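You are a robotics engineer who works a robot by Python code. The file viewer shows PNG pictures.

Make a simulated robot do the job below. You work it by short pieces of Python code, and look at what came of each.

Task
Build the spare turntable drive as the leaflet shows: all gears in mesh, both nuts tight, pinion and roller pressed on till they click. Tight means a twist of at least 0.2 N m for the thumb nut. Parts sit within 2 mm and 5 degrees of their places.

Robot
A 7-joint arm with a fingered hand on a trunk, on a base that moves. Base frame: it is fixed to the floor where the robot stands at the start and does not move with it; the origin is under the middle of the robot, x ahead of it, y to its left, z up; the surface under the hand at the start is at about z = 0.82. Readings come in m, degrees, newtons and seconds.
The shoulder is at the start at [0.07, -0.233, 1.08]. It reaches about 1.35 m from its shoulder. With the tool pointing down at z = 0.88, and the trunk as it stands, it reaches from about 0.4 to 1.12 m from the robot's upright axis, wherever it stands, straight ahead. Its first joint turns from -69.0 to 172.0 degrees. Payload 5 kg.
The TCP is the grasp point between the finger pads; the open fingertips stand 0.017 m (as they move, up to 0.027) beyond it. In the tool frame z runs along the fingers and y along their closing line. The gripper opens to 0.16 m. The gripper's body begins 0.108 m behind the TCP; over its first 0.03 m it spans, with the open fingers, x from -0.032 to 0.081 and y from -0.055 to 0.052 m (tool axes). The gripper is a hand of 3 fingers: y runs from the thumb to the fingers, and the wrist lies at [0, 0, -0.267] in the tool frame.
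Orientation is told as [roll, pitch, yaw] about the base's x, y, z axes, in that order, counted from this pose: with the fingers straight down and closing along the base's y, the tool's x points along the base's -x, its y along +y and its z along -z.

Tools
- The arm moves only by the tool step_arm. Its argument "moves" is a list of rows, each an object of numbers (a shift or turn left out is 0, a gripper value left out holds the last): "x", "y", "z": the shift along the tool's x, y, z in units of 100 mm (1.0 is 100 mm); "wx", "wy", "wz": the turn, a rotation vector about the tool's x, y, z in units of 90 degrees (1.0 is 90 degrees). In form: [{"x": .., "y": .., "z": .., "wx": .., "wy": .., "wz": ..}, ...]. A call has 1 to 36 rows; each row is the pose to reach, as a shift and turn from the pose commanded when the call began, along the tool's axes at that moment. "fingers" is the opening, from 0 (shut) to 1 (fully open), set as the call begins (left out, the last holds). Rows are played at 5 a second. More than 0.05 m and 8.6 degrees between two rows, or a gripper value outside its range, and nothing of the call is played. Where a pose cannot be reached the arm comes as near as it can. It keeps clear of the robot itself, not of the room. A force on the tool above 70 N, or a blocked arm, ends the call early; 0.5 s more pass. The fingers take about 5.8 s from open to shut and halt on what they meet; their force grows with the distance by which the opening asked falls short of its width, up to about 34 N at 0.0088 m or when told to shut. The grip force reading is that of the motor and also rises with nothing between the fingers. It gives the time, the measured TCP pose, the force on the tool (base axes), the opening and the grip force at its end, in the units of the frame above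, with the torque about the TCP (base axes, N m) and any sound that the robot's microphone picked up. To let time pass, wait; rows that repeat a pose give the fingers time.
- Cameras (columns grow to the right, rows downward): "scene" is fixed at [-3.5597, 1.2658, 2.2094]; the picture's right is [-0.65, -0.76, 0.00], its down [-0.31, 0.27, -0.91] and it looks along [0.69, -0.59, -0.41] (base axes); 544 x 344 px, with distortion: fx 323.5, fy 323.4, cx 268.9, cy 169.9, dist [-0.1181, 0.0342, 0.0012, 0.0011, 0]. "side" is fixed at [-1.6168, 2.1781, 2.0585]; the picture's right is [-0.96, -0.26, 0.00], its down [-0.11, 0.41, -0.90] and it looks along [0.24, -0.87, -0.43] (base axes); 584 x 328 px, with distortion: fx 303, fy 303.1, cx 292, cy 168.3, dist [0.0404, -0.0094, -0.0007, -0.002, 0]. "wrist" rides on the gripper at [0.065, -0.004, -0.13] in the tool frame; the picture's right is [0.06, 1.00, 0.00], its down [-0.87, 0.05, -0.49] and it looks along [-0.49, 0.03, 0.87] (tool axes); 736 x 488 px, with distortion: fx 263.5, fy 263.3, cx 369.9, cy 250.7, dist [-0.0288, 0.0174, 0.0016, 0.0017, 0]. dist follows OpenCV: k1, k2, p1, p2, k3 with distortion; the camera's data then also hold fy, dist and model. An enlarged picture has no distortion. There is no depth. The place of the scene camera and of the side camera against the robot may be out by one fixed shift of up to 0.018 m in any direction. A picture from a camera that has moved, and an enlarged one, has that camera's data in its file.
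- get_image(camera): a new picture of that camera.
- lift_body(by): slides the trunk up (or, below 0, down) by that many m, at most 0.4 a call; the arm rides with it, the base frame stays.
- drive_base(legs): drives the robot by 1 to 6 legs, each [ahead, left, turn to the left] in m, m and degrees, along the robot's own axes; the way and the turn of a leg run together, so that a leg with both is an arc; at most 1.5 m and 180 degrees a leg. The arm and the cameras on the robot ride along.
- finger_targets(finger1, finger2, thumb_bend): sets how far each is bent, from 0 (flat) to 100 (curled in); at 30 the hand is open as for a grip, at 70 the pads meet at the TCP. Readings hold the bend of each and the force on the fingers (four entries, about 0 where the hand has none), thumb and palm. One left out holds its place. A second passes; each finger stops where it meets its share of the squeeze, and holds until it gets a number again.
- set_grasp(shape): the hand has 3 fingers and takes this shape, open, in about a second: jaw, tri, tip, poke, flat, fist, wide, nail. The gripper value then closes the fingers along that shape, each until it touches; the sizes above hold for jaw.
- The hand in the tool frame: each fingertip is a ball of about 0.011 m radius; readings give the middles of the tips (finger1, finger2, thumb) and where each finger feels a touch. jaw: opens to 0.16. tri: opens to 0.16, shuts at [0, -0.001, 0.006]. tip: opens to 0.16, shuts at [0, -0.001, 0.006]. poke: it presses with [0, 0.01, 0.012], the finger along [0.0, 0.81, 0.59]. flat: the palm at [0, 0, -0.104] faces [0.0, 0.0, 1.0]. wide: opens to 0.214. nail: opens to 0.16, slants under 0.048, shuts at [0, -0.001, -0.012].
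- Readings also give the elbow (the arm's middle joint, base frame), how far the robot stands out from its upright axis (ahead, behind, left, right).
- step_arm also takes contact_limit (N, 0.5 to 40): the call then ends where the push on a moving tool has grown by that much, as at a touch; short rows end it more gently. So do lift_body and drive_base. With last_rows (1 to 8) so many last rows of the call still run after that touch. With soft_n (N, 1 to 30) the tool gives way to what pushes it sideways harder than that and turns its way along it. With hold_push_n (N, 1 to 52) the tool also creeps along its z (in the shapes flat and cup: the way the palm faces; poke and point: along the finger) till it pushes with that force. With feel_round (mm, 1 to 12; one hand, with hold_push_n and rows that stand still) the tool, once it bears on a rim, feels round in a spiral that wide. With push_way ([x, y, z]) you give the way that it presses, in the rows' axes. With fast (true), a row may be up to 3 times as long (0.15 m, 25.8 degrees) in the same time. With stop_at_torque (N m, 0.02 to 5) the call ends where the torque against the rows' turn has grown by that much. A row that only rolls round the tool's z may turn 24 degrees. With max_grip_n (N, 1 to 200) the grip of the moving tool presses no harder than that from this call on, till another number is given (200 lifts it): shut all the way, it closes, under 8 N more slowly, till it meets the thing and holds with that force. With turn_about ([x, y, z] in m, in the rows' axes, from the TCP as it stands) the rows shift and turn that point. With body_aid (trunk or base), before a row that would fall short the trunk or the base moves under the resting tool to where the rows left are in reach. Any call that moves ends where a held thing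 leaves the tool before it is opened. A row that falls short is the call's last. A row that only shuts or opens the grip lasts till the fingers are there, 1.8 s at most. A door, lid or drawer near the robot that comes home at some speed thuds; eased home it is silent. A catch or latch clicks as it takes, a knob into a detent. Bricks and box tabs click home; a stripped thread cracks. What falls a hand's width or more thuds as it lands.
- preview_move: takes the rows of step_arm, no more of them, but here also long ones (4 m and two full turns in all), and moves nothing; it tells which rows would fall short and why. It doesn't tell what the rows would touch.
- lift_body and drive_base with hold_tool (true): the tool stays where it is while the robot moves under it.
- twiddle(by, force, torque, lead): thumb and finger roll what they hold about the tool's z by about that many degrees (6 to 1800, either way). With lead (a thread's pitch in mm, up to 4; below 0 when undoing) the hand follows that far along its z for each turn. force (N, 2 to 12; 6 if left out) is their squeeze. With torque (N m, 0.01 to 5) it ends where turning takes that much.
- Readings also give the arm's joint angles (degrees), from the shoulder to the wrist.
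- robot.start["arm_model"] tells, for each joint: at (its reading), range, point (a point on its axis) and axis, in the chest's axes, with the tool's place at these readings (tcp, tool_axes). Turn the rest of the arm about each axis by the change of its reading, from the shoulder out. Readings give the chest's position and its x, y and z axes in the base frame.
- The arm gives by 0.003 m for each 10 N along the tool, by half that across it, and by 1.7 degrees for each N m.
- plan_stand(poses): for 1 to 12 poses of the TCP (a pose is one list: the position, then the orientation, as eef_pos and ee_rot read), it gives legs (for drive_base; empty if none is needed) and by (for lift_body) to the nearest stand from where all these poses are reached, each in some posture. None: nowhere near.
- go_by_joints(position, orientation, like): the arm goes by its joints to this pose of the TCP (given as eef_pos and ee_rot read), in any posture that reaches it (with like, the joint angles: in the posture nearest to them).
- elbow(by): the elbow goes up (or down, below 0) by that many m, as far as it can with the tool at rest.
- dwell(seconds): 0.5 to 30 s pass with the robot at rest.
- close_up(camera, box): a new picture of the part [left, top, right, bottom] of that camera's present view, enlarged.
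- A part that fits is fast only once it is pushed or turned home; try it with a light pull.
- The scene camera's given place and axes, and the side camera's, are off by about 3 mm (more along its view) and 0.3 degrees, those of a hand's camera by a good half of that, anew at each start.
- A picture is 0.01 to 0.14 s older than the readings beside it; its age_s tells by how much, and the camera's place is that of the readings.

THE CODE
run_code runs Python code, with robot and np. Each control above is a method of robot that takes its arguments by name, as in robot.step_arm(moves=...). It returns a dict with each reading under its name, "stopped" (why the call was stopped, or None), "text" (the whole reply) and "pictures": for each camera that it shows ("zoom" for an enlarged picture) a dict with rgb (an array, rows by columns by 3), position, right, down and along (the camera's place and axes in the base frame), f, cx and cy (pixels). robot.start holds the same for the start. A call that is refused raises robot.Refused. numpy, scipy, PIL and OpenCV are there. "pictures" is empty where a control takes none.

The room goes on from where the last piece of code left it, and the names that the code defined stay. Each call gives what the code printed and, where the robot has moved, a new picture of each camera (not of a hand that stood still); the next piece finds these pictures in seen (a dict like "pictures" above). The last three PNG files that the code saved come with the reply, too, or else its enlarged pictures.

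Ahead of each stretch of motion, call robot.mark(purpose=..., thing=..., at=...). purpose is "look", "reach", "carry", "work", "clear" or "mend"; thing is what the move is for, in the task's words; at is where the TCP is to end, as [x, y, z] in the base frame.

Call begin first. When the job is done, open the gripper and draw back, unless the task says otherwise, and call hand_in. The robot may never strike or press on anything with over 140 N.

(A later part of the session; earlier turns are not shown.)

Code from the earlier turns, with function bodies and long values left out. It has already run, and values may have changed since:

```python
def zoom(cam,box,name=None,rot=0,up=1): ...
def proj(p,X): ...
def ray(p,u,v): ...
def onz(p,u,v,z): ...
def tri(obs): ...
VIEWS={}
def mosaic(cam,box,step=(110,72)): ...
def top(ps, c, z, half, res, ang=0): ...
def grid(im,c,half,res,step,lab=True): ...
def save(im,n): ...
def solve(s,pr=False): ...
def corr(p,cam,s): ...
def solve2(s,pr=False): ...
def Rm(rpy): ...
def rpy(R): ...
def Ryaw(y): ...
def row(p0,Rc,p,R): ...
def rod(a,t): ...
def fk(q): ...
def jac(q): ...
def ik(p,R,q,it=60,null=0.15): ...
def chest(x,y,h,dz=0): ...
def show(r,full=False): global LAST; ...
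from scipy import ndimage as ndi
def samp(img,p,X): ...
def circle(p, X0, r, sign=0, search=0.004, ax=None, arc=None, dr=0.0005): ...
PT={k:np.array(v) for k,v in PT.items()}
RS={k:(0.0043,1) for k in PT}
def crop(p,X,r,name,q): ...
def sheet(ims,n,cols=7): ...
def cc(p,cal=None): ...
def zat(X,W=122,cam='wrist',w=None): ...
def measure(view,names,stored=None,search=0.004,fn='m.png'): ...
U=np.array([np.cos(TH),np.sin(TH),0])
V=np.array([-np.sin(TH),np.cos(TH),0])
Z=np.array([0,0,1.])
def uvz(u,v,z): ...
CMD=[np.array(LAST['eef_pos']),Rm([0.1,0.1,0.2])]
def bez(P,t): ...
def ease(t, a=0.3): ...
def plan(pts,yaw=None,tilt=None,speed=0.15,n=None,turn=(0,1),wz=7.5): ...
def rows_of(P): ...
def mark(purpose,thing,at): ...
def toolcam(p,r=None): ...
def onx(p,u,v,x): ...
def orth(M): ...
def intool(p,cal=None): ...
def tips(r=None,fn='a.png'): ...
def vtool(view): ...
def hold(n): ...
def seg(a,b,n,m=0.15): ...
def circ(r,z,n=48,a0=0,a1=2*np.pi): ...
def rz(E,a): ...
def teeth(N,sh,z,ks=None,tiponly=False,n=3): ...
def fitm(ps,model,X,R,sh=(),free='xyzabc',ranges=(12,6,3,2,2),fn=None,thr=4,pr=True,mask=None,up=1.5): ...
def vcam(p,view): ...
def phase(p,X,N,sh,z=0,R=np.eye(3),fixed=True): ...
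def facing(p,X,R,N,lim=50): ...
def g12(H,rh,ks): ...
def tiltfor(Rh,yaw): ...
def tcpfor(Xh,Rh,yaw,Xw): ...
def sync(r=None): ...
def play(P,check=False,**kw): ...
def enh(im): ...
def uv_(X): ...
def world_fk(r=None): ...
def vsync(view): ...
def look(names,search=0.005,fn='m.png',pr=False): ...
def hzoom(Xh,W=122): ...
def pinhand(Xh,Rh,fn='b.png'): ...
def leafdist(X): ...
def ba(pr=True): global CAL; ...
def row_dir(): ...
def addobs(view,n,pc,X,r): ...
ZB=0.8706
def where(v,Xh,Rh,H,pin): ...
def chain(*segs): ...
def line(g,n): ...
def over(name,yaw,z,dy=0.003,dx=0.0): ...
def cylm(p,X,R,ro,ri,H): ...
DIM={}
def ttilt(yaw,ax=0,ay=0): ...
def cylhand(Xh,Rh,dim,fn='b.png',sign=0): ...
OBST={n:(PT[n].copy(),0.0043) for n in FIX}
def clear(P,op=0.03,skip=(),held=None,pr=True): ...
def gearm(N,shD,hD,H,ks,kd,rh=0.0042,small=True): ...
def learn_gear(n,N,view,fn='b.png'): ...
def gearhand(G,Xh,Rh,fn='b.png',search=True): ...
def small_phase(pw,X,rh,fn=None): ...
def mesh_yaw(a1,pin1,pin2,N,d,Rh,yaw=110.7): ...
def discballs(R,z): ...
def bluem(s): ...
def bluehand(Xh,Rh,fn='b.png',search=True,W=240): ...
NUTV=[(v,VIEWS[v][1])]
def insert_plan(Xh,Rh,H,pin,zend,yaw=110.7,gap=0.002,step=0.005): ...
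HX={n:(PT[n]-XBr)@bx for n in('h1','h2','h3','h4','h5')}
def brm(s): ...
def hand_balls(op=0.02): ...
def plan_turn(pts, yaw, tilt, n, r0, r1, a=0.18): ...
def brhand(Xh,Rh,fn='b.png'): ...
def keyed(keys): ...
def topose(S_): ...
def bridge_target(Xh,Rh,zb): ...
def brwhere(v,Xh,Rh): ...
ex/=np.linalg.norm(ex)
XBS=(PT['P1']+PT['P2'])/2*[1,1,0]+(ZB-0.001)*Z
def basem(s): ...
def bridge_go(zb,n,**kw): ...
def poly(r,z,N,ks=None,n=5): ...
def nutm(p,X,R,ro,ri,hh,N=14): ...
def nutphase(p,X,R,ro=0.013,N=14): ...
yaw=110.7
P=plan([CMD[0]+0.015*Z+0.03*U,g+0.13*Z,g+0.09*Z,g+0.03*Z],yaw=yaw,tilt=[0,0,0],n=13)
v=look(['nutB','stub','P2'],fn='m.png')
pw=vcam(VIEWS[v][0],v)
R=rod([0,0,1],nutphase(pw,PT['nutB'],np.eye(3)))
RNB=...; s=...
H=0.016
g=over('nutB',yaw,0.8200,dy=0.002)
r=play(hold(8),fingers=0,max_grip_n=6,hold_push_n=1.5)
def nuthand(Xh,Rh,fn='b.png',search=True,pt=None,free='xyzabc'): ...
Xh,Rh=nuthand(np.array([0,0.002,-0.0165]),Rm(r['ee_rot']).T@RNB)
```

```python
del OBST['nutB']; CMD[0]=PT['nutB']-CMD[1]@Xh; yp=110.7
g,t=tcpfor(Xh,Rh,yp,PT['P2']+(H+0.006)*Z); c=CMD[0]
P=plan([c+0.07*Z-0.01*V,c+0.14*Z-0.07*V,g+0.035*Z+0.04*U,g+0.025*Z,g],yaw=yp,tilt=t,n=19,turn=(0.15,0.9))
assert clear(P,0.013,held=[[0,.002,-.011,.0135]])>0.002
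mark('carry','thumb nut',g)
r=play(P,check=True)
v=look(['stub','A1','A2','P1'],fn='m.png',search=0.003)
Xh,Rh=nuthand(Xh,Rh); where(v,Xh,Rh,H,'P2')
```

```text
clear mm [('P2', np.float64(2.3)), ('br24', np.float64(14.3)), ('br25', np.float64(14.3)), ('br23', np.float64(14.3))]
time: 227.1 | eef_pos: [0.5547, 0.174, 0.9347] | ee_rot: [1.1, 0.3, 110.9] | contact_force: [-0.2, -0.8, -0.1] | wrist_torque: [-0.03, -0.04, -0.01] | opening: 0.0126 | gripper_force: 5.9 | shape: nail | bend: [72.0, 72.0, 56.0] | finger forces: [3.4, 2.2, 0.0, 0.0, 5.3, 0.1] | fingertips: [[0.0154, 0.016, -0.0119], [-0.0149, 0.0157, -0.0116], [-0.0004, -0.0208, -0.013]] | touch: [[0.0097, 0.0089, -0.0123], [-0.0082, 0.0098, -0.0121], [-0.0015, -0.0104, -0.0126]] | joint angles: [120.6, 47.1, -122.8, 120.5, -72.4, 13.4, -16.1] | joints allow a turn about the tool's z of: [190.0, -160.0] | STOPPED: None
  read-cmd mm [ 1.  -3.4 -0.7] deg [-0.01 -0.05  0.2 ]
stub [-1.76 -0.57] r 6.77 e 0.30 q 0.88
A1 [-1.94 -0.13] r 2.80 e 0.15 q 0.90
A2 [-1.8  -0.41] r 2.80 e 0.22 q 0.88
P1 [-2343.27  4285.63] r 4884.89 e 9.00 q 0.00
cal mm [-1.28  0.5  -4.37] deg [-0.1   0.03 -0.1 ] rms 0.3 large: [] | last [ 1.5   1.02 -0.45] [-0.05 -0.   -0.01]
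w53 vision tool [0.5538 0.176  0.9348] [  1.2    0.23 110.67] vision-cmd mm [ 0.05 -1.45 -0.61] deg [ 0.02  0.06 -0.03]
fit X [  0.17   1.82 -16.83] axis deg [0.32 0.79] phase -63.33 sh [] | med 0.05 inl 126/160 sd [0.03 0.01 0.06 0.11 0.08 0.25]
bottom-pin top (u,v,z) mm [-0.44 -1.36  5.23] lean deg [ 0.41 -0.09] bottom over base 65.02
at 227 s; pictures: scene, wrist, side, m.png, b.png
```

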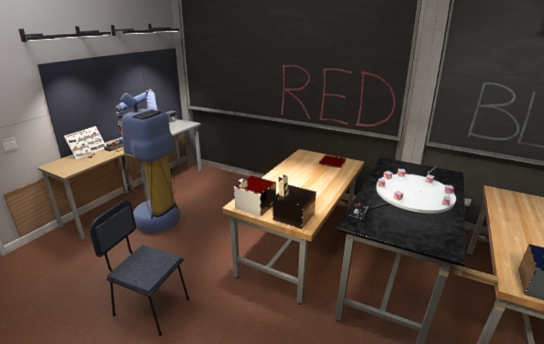

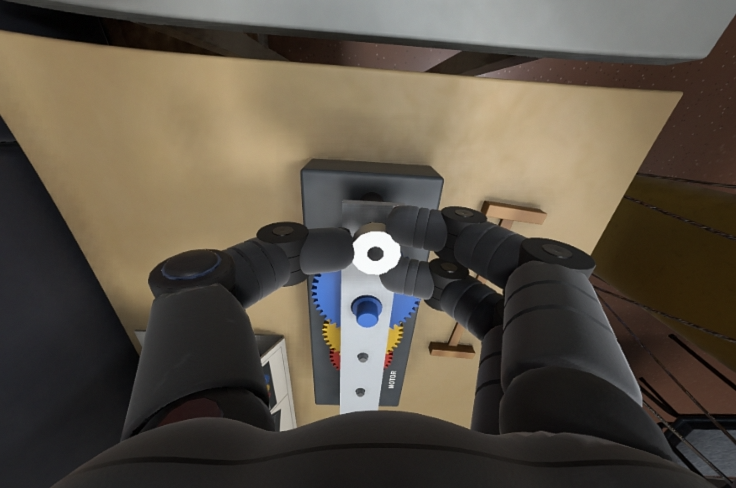

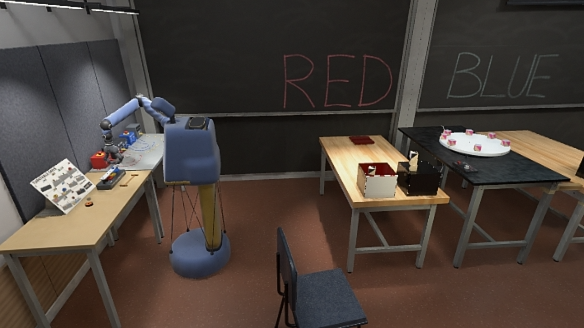

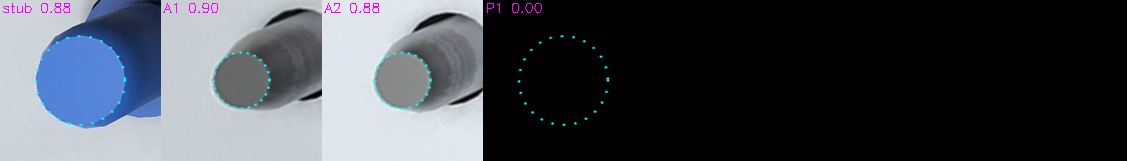

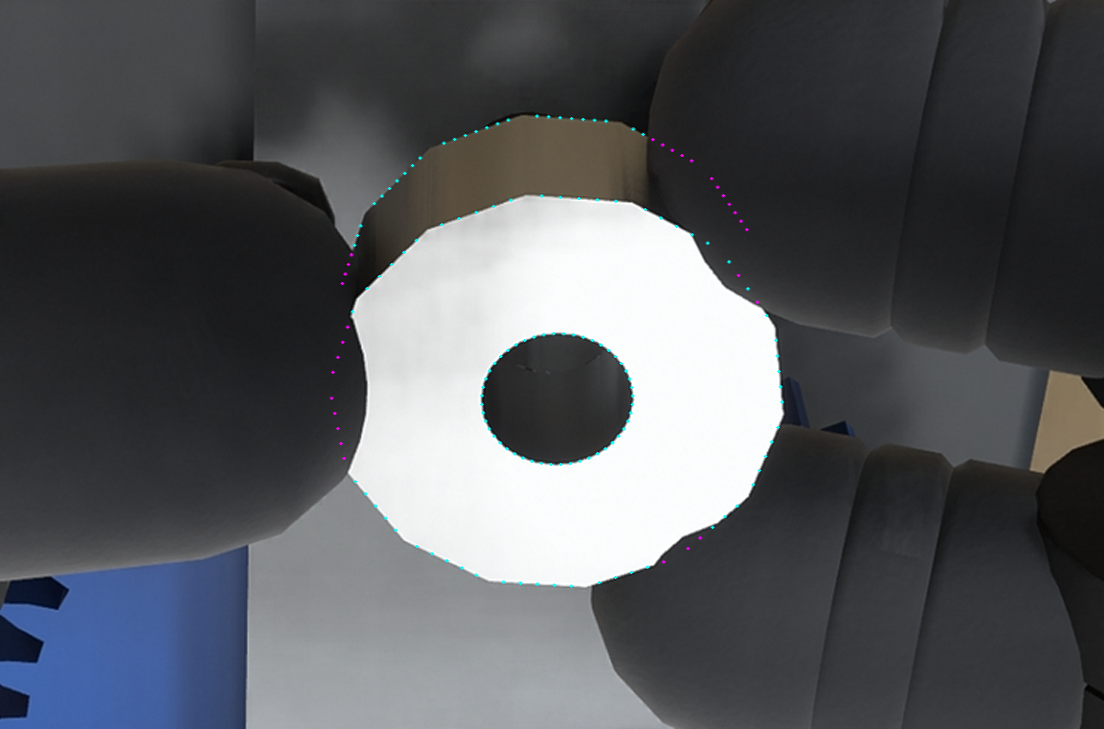

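```python
vsync(v)
g1,t=tcpfor(Xh,Rh,yp,PT['P2']+(H+0.0015)*Z); g2=g1-0.0105*Z
mark('carry','thumb nut',g2)
r=play(chain(lambda:plan([g1+0.003*Z,g1],yaw=yp,tilt=t,n=3),lambda:line(g2,11)),check=True,contact_limit=2.5)
v=look(['stub','A1','A2'],fn='m.png',search=0.003)
Xh,Rh=nuthand(Xh,Rh); where(v,Xh,Rh,H,'P2')
```

```text
vision-cmd mm [ 0.05 -1.45 -0.61] deg [ 0.02  0.06 -0.03]
time: 230.3 | eef_pos: [0.5541, 0.1757, 0.9226] | ee_rot: [0.5, 0.4, 110.8] | contact_force: [-1.7, -1.4, -1.1] | wrist_torque: [0.03, 0.0, -0.04] | opening: 0.0125 | gripper_force: 6.4 | shape: nail | bend: [72.0, 73.0, 57.0] | finger forces: [4.5, 2.9, 0.0, 0.1, 4.9, 0.1] | fingertips: [[0.0154, 0.016, -0.0119], [-0.0149, 0.0157, -0.0116], [0.0002, -0.02, -0.0127]] | touch: [[0.0099, 0.0103, -0.0116], [-0.009, 0.0096, -0.0123], [-0.0015, -0.0102, -0.0132]] | joint angles: [120.1, 46.7, -123.7, 120.8, -71.2, 11.9, -15.6] | joints allow a turn about the tool's z of: [190.0, -160.0] | stopped in row 13: the force on the tool changed by as much as was asked; the commanded pose now lies on the row's line, as far along as the tool got | STOPPED: stopped in row 13: the force on the tool changed by as much as was asked; the commanded pose now lies on the row's line, as far along as the tool got
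  resync: planned end [0.5537 0.1774 0.9205]
stub [0.46 0.83] r 6.75 e 0.28 q 0.89
A1 [0.39 0.74] r 2.80 e 0.17 q 0.88
A2 [0.43 0.74] r 2.79 e 0.21 q 0.90
cal mm [-1.28  0.5  -4.37] deg [-0.1   0.03 -0.1 ] rms 0.3 large: [] | last [-0.53 -0.73 -0.11] [ 0.03 -0.01 -0.05]
w54 vision tool [0.554  0.1774 0.9227] [  0.49   0.43 110.69] vision-cmd mm [-0.05  1.68  0.11] deg [-0.02 -0.02 -0.11]
fit X [  0.29   1.93 -16.79] axis deg [0.33 0.45] phase -63.58 sh [] | med 0.02 inl 127/160 sd [0.03 0.01 0.06 0.11 0.08 0.24]
bottom-pin top (u,v,z) mm [ 0.08 -0.28 -6.87] lean deg [0.04 0.1 ] bottom over base 52.91
at 230 s; pictures: scene, wrist, side, m.png, b.png
```

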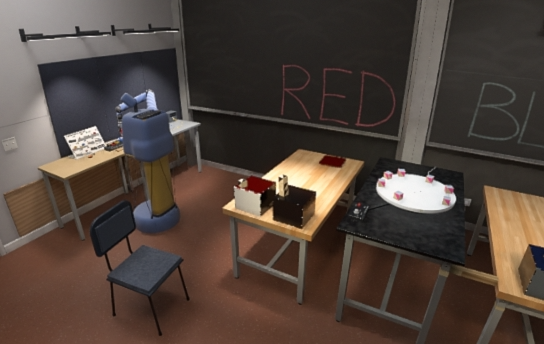

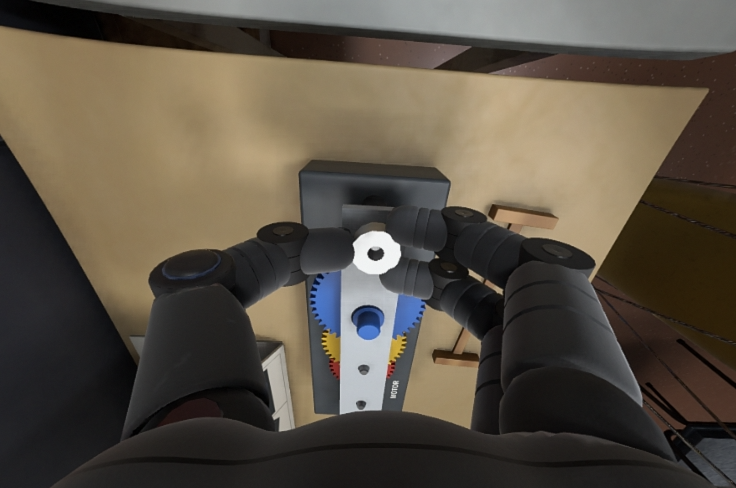

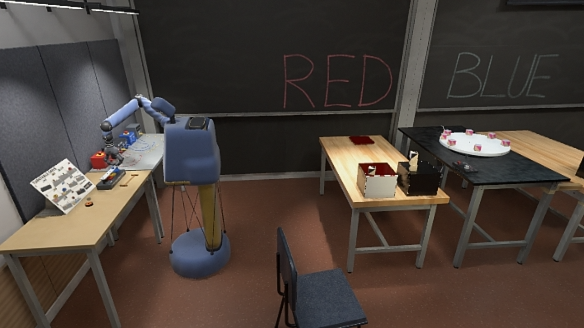

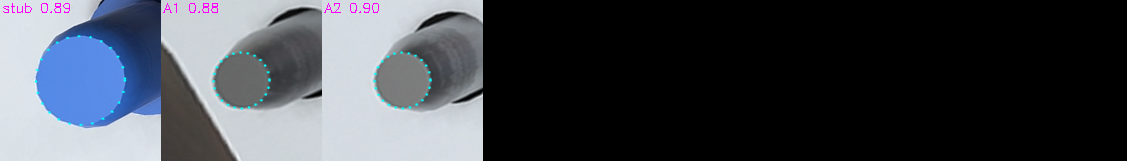

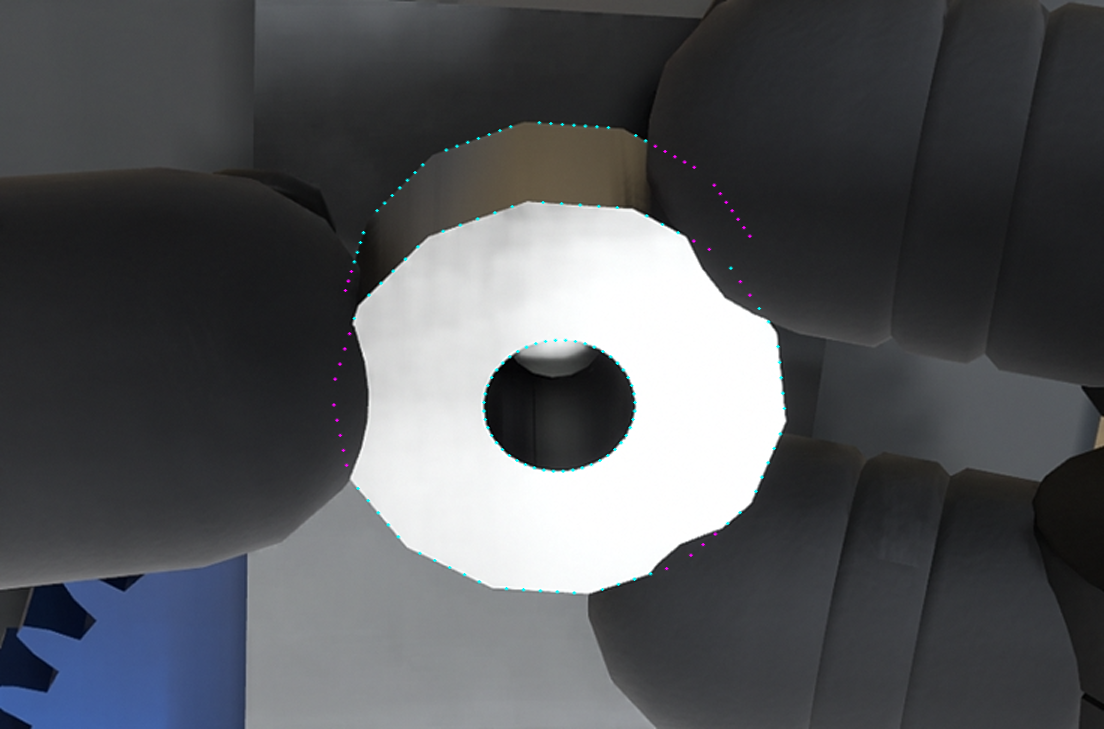

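```python
import inspect
from PIL import Image
print(LAST['text'])
print({k:(np.round(a,4),b) for k,(a,b) in OBST.items()})
w=robot.get_image(camera='wrist')['pictures']['wrist']; Image.fromarray(w['rgb']).resize((1472,976)).save('a.png')
z=robot.close_up(camera='wrist',box=[300,200,440,293])['pictures']['zoom']; Image.fromarray(z['rgb']).save('b.png')
```

```text
time: 230.3
eef_pos: [0.5541, 0.1757, 0.9226]
ee_rot: [0.5, 0.4, 110.8]
contact_force: [-1.7, -1.4, -1.1]
wrist_torque: [0.03, 0.0, -0.04]
opening: 0.0125
gripper_force: 6.4
shape: nail
bend: [72.0, 73.0, 57.0]
finger forces: [4.5, 2.9, 0.0, 0.1, 4.9, 0.1]
fingertips: [[0.0154, 0.016, -0.0119], [-0.0149, 0.0157, -0.0116], [0.0002, -0.02, -0.0127]]
touch: [[0.0099, 0.0103, -0.0116], [-0.009, 0.0096, -0.0123], [-0.0015, -0.0102, -0.0132]]
joint angles: [120.1, 46.7, -123.7, 120.8, -71.2, 11.9, -15.6]
elbow: [0.5018, -0.2239, 1.4171]
joints allow a turn about the tool's z of: [190.0, -160.0]
trunk travel left (down, up): [-0.619, 0.321]
robot x, y, heading: [-0.1557, 0.1571, 25.4]
stands out: [0.74, 0.28, 0.28, 0.722]
chest position: [-0.1496, 0.1492, 1.2286]
chest axes: [[0.9041, 0.4274, -0.0039], [-0.4274, 0.9041, 0.0044], [0.0055, -0.0023, 1.0]]
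stopped in row 13: the force on the tool changed by as much as was asked; the commanded pose now lies on the row's line, as far along as the tool got
{'P1': (array([0.4648, 0.4105, 0.9304]), 0.0043), 'M': (array([0.4783, 0.375 , 0.8904]), 0.014), 'A1': (array([0.494 , 0.3332, 0.9224]), 0.0043), 'A2': (array([0.5112, 0.2877, 0.9224]), 0.0043), 'A3': (array([0.5308, 0.2364, 0.9189]), 0.0043), 'P2': (array([0.5542, 0.1763, 0.9306]), 0.0043), 'nutA': (array([0.4434, 0.5907, 0.8363]), 0.013), 'roller': (array([0.3818, 0.6486, 0.8343]), 0.025), 'white': (array([0.511 , 0.2877, 0.8826]), 0.009), 'green': (array([0.5303, 0.2367, 0.8946]), 0.009), 'red': (array([0.4933, 0.3331, 0.8964]), 0.014), 'redD': (array([0.4933, 0.3331, 0.8804]), 0.034), 'yel': (array([0.5107, 0.2882, 0.9085]), 0.014), 'yelD': (array([0.5107, 0.2882, 0.8925]), 0.038), 'blue': (array([0.5296, 0.2365, 0.9325]), 0.011), 'blueD': (array([0.5296, 0.2365, 0.9045]), 0.044), 'sl2': (array([0.5523, 0.1768, 0.9126]), 0.01), 'sl1': (array([0.4638, 0.4111, 0.9126]), 0.01), 'br0': (array([0.464 , 0.4108, 0.9186]), 0.0195), 'br1': (array([0.4675, 0.4014, 0.9186]), 0.0195), 'br2': (array([0.471 , 0.392 , 0.9186]), 0.0195), 'br3': (array([0.4746, 0.3827, 0.9186]), 0.0195), 'br4': (array([0.4781, 0.3733, 0.9186]), 0.0195), 'br5': (array([0.4816, 0.364 , 0.9186]), 0.0195), 'br6': (array([0.4852, 0.3546, 0.9186]), 0.0195), 'br7': (array([0.4887, 0.3453, 0.9186]), 0.0195), 'br8': (array([0.4922, 0.3359, 0.9186]), 0.0195), 'br9': (array([0.4958, 0.3266, 0.9186]), 0.0195), 'br10': (array([0.4993, 0.3172, 0.9186]), 0.0195), 'br11': (array([0.5028, 0.3079, 0.9186]), 0.0195), 'br12': (array([0.5064, 0.2985, 0.9186]), 0.0195), 'br13': (array([0.5099, 0.2891, 0.9186]), 0.0195), 'br14': (array([0.5134, 0.2798, 0.9186]), 0.0195), 'br15':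 (array([0.517 , 0.2704, 0.9186]), 0.0195), 'br16': (array([0.5205, 0.2611, 0.9186]), 0.0195), 'br17': (array([0.524 , 0.2517, 0.9186]), 0.0195), 'br18': (array([0.5276, 0.2424, 0.9186]), 0.0195), 'br19': (array([0.5311, 0.233 , 0.9186]), 0.0195), 'br20': (array([0.5346, 0.2237, 0.9186]), 0.0195), 'br21': (array([0.5382, 0.2143, 0.9186]), 0.0195), 'br22': (array([0.5417, 0.2049, 0.9186]), 0.0195), 'br23': (array([0.5452, 0.1956, 0.9186]), 0.0195), 'br24': (array([0.5488, 0.1862, 0.9186]), 0.0195), 'br25': (array([0.5523, 0.1769, 0.9186]), 0.0195)}
at 230 s; pictures: a.png, b.png
```

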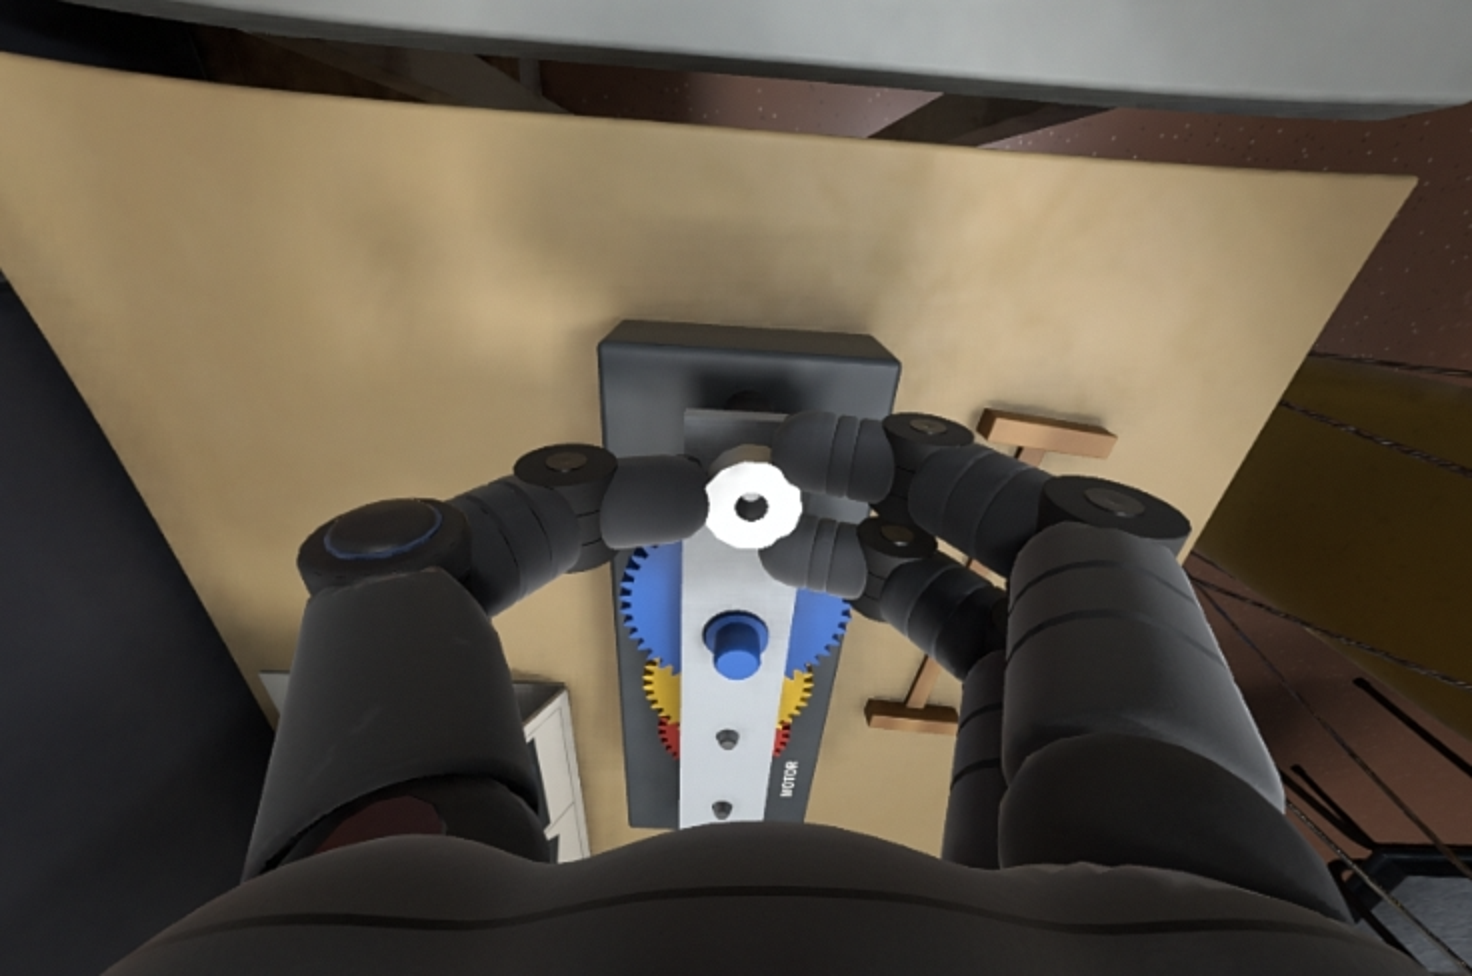

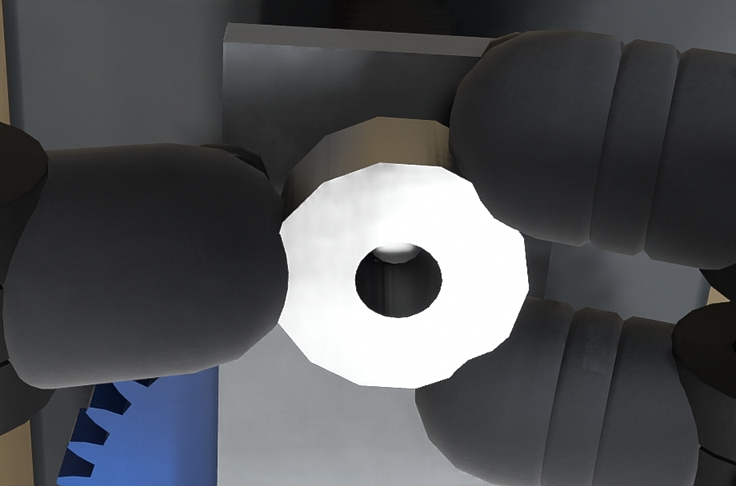

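```python
vsync(v)
def rollrows(deg,maxstep=21,a=0.18,zf=None):
    n=max(2,int(abs(deg)/maxstep))
    while True:
        s=ease(np.arange(0,n+1)/n,a)
        if np.abs(np.diff(s)).max()*abs(deg)<=maxstep: break
        n+=1
    return [dict(wz=float(deg*k/90),**({'z':float(zf(k)*10)} if zf else {})) for k in s[1:]]
rows=rollrows(180); print(len(rows),[round(r_['wz']*90,1) for r_ in rows])
AX=[float(Xh[0]),float(Xh[1]),-0.012]
print(robot.preview_move(moves=rows)['text'])
mark('work','thumb nut',CMD[0]-0.0006*Z)
r=show(robot.step_arm(moves=rows,turn_about=AX,hold_push_n=2,stop_at_torque=0.2)); sync(r)
```

```text
vision-cmd mm [-0.05  1.68  0.11] deg [-0.02 -0.02 -0.11]
11 [4.0, 20.5, 40.3, 60.2, 80.1, 99.9, 119.8, 139.7, 159.5, 176.0, 180.0]
every row is in reach
fingertips at the last pose, as now bent (base frame): [[0.563, 0.197, 0.934], [0.573, 0.169, 0.934], [0.535, 0.17, 0.936]]
time: 233.5 | eef_pos: [0.5498, 0.1747, 0.9202] | ee_rot: [-0.5, -0.3, -69.4] | contact_force: [2.4, 0.2, 2.0] | wrist_torque: [0.02, 0.01, 0.0] | opening: 0.0125 | gripper_force: 6.2 | shape: nail | bend: [72.0, 72.0, 57.0] | finger forces: [5.0, 4.1, 0.0, 0.1, 4.4, 0.0] | fingertips: [[0.0153, 0.0145, -0.0125], [-0.0152, 0.0159, -0.0129], [0.0002, -0.02, -0.0127]] | touch: [[0.0092, 0.0097, -0.0119], [-0.0087, 0.0098, -0.012], [0.0003, -0.0091, -0.0123]] | joint angles: [109.0, 50.5, -108.0, 120.6, -81.8, 8.7, 163.6] | joints allow a turn about the tool's z of: [10.0, -330.0] | STOPPED: None
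at 234 s; pictures: scene, wrist, side
```

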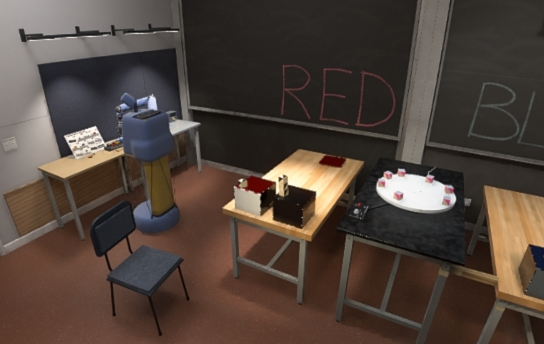

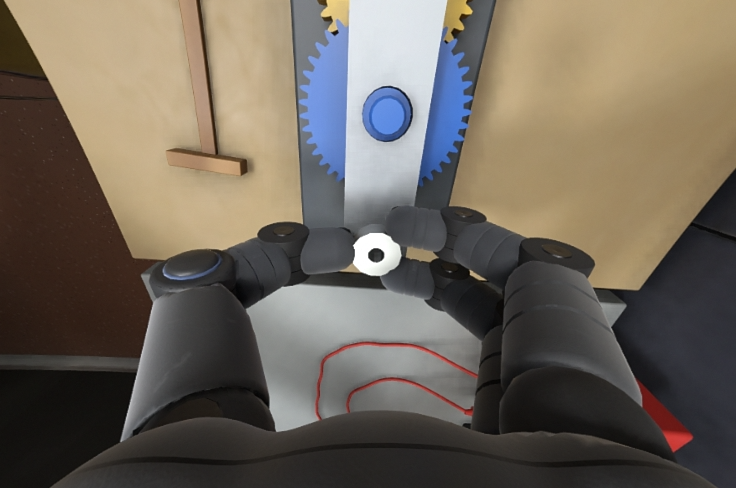

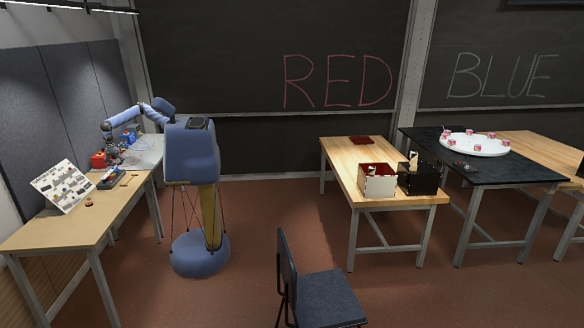

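```python
Xh0,Rh0=Xh.copy(),Rh.copy()
Xh,Rh=nuthand(Xh,Rh)
v=look(['stub'],fn='m.png')
where(v,Xh,Rh,0.016,'P2')
```

```text
fit X [ -0.38   2.16 -17.3 ] axis deg [-0.48 -0.34] phase -67.75 sh [] | med 0.02 inl 125/160 sd [0.03 0.01 0.06 0.12 0.08 0.25]
stub [ 1.25 -2.44] r 6.74 e 0.33 q 0.93
cal mm [-1.28  0.5  -4.37] deg [-0.1   0.03 -0.1 ] rms 0.3 large: [] | last [-1.21  2.38 -0.07] [-0.   -0.    0.01]
w55 vision tool [0.5494 0.176  0.9213] [ -0.34  -0.31 -69.74] vision-cmd mm [-0.4   1.25  1.07] deg [ 0.04 -0.15 -0.34]
bottom-pin top (u,v,z) mm [-0.71  0.02 -7.82] lean deg [-0.   -0.17] bottom over base 51.96
at 234 s; pictures: b.png, m.png
```

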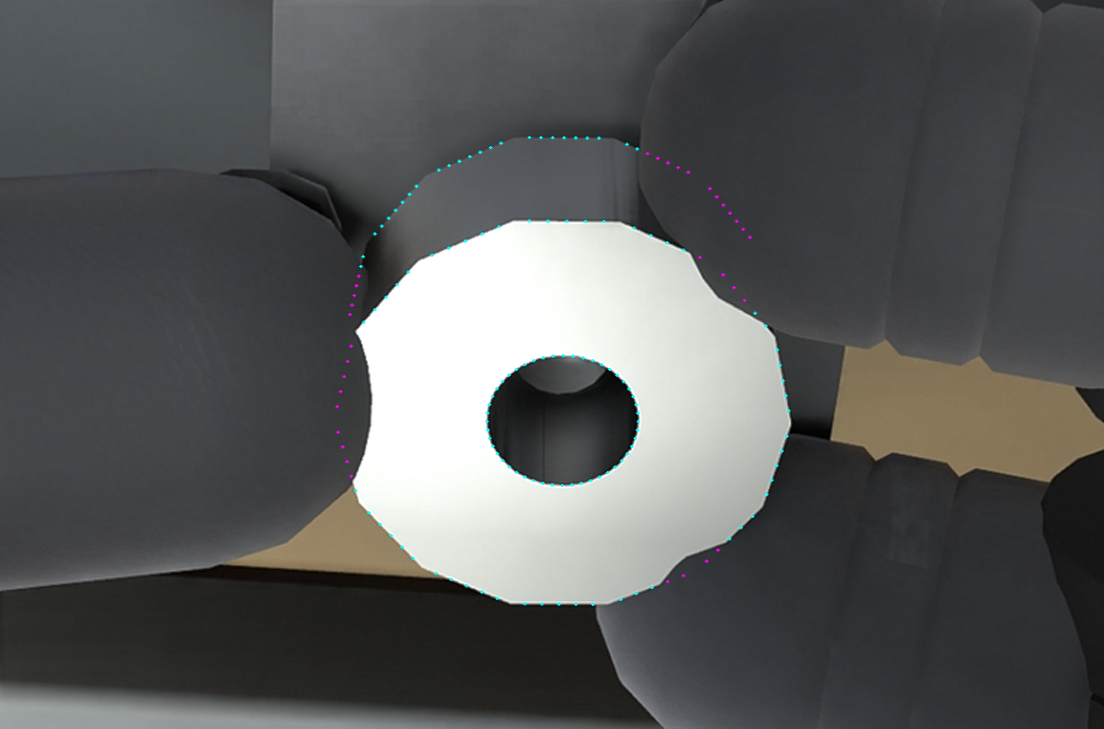

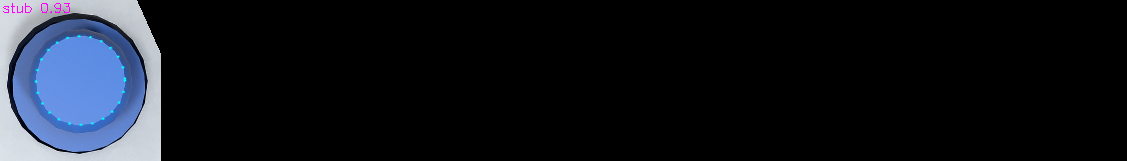

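```python
print(RS['P2'],RS['stub'],HX)
def postdepth(pt,Xh,Rh,rp):
    img=ndi.gaussian_filter(pt['rgb'].astype(float),(0.6,0.6,0)); d=Rh.T@(pt['position']-Xh); a0=np.arctan2(d[1],d[0])
    out=[]
    for dep in np.arange(0.002,0.012,0.00005):
        a=a0+np.pi+np.linspace(-.45,.45,15); e=np.c_[np.cos(a),np.sin(a),0*a]
        Pi=Xh+((rp-.00008)*e-dep*Z)@Rh.T; Po=Xh+((rp+.00008)*e-dep*Z)@Rh.T
        out.append(((samp(img,pt,Pi)-samp(img,pt,Po)).mean(),dep))
    return max(out)
pt=hzoom(Xh+[0,0,0.004]); print(postdepth(pt,Xh,Rh,RS['P2'][0]))
print(postdepth(intool(z),Xh0,Rh0,RS['P2'][0]))
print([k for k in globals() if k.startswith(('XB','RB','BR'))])
```

```text
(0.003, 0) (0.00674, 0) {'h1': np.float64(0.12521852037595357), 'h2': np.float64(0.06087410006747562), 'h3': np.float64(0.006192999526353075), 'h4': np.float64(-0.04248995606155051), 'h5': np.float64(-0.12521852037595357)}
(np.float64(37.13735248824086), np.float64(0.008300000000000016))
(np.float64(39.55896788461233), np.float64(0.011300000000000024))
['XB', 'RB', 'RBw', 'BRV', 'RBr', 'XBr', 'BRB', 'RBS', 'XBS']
at 234 s; pictures: 728_zoom.png
```

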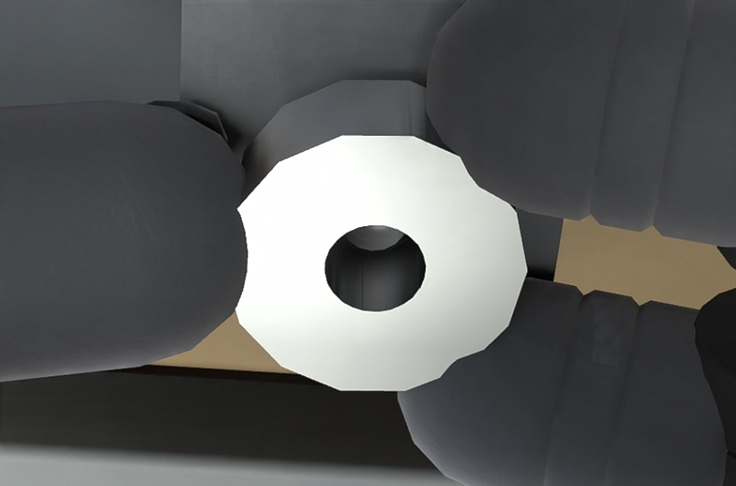

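```python
AX=[0.0,0.002,-0.012]
def back(deg,dz=0.0,lift=0.005,op=0.027):
    zf=lambda k:-(lift*min(1,k/0.12,(1-k)/0.12)+dz*k)
    r=show(robot.step_arm(moves=[dict(z=0.0)]+rollrows(-deg,23,zf=zf),turn_about=AX,fingers=op/0.16)); sync(r); return r
def fwd(deg,lead=1.4,tq=0.12,grip=6,step=22):
    r=show(robot.step_arm(moves=[dict(z=0.0)]*2+rollrows(deg,step,zf=lambda k:k*deg/360*lead/1000),turn_about=AX,fingers=0,max_grip_n=grip,stop_at_torque=tq)); sync(r); return r
def nutstate():
    global Xh,Rh
    Xh,Rh=nuthand(Xh,Rh); pt=hzoom(Xh+[0,0,0.004]); q,d=postdepth(pt,Xh,Rh,0.003); print('post top under nut top %.2f mm (q %.0f) -> gap %.2f'%(d*1000,q,d*1000+59.7-64)); return d
mark('work','thumb nut',CMD[0])
r=back(325,dz=0.0012)
if not r['stopped']:
    r=fwd(325); Xh=Xh+[0,0,0.0012]; nutstate()
```

```text
Traceback (most recent call last):
  File "code88", line 11, in <module>
    r=back(325,dz=0.0012)
  File "code88", line 4, in back
    r=show(robot.step_arm(moves=[dict(z=0.0)]+rollrows(-deg,23,zf=zf),turn_about=AX,fingers=op/0.16)); sync(r); return r
           ~~~~~~~~~~~~~~^^^^^^^^^^^^^^^^^^^^^^^^^^^^^^^^^^^^^^^^^^^^^^^^^^^^^^^^^^^^^^^^^^^^^^^^^^^
Refused: row 4 steps farther than a row can; nothing moved
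at 234 s; pictures: scene, wrist, side
```

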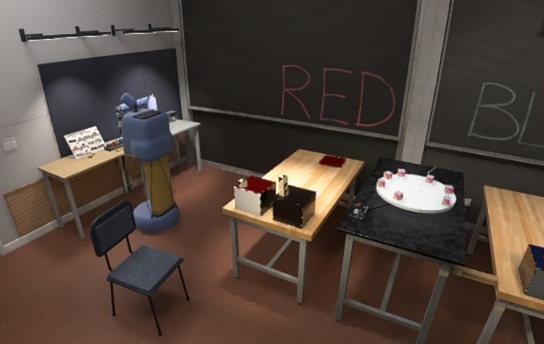

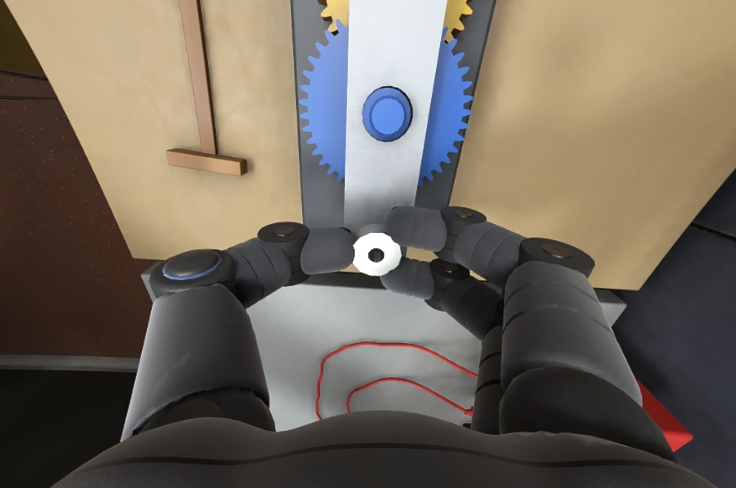

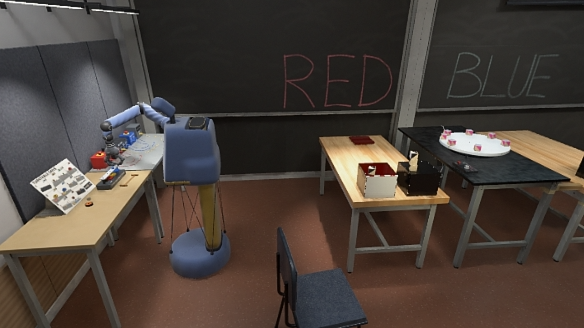

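```python
def backrows(deg,dz=0.0,lift=0.005,dxy=(0,0)):
    mid=deg-2*(3+8+16); n=int(np.ceil(mid/23)); A=np.cumsum([0,3,8,16]+[mid/n]*n+[16,8,3])
    H=[0,lift*.5]+[lift]*(len(A)-4)+[(lift+dz)/2,dz]; K=[0,.5]+[1]*(len(A)-2)
    return [dict(wz=float(-a/90),z=float(-h*10),x=float(dxy[0]*k*10),y=float(dxy[1]*k*10)) for a,h,k in zip(A,H,K)]
def back(deg,dz=0.0,lift=0.005,op=0.027,dxy=(0,0)):
    r=show(robot.step_arm(moves=backrows(deg,dz,lift,dxy),turn_about=AX,fingers=op/0.16)); sync(r); return r
r=back(325,dz=0.0012,dxy=(Xh[0]-AX[0],Xh[1]-AX[1]))
Xh=np.array([0,0.002,Xh[2]+0.0012]); nutstate()
```

```text
time: 239.3 | eef_pos: [0.5504, 0.1763, 0.9215] | ee_rot: [-0.2, -0.7, -104.3] | contact_force: [-0.2, 0.0, -0.4] | wrist_torque: [0.03, 0.0, 0.0] | opening: 0.0257 | gripper_force: 0.1 | shape: nail | bend: [68.0, 68.0, 53.0] | finger forces: [0.0, 0.1, 0.0, 0.0, 0.0, 0.0] | fingertips: [[0.0148, 0.0243, -0.0101], [-0.0145, 0.0237, -0.0112], [-0.0002, -0.0268, -0.0128]] | joint angles: [123.8, 45.0, -129.2, 121.6, -66.9, 12.8, -159.4] | joints allow a turn about the tool's z of: [330.0, -10.0] | STOPPED: None
fit X [  0.08   3.27 -16.87] axis deg [-0.76 -0.12] phase -76.74 sh [] | med 0.01 inl 160/160 sd [0.02 0.01 0.04 0.07 0.06 0.19]
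post top under nut top 8.30 mm (q 24) -> gap 4.00
at 239 s; pictures: scene, wrist, side, b.png
```

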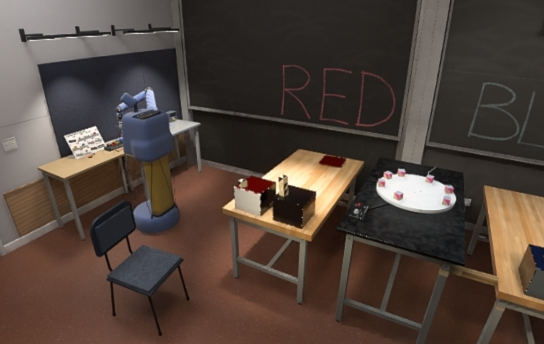

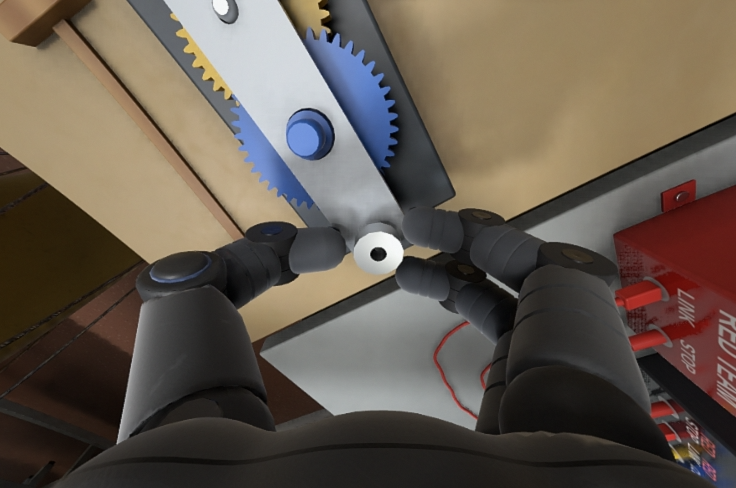

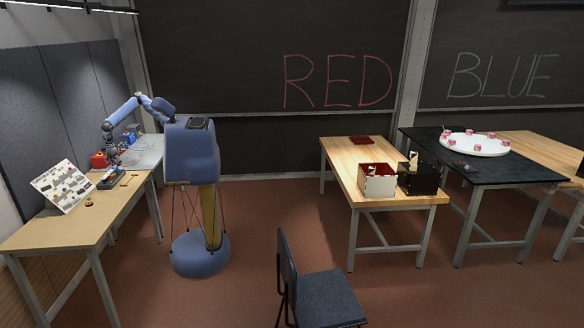

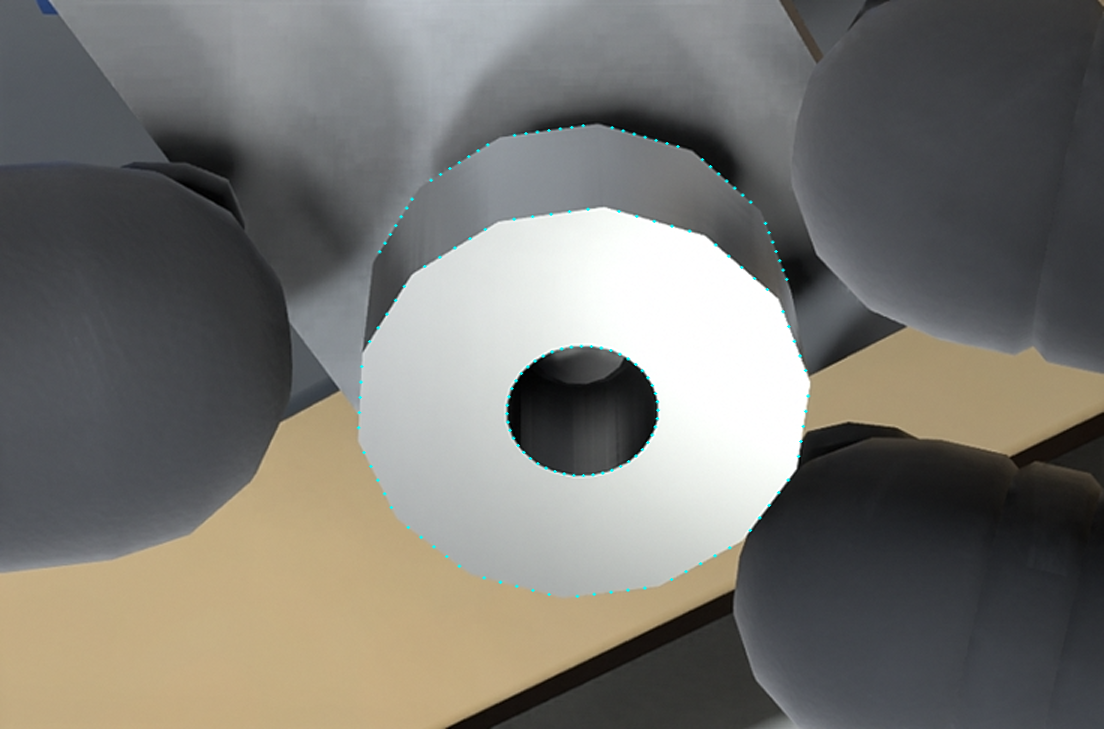

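```python
def fwd(deg,lead=1.4,tq=0.12,grip=6,step=22,d=(0,0,0),nh=4):
    rows=[dict(z=0.0)]*nh+rollrows(deg,step,zf=lambda k:k*deg/360*lead/1000)
    rows=[dict(r_,x=float(d[0]*10),y=float(d[1]*10),z=float(r_['z']+d[2]*10)) for r_ in rows]
    r=show(robot.step_arm(moves=rows,turn_about=AX,fingers=0,max_grip_n=grip,stop_at_torque=tq)); sync(r); return r
r=fwd(325,d=(0,0.0007,-0.0007)); Xh=np.array([0,0.002,-0.0162]); nutstate()
```

```text
time: 244.9 | eef_pos: [0.5511, 0.1749, 0.9209] | ee_rot: [-0.4, -0.7, -69.3] | contact_force: [0.3, 0.8, 0.7] | wrist_torque: [0.01, 0.0, 0.05] | opening: 0.0134 | gripper_force: 5.9 | shape: nail | bend: [72.0, 72.0, 57.0] | finger forces: [3.3, 3.1, 0.0, 0.0, 3.6, 0.0] | fingertips: [[0.015, 0.0165, -0.0116], [-0.015, 0.0163, -0.0124], [0.0003, -0.0199, -0.0135]] | touch: [[0.0084, 0.0098, -0.0121], [-0.0085, 0.01, -0.0122], [-0.0004, -0.0094, -0.0132]] | joint angles: [118.1, 47.7, -120.9, 121.1, -73.4, 11.1, 164.5] | joints allow a turn about the tool's z of: [10.0, -340.0] | STOPPED: None
fit X [ -0.48   2.68 -16.09] axis deg [-0.62 -0.48] phase -88.28 sh [] | med 0.02 inl 117/160 sd [0.03 0.01 0.06 0.12 0.08 0.25]
post top under nut top 7.25 mm (q 33) -> gap 2.95
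at 245 s; pictures: scene, wrist, side, b.png
```

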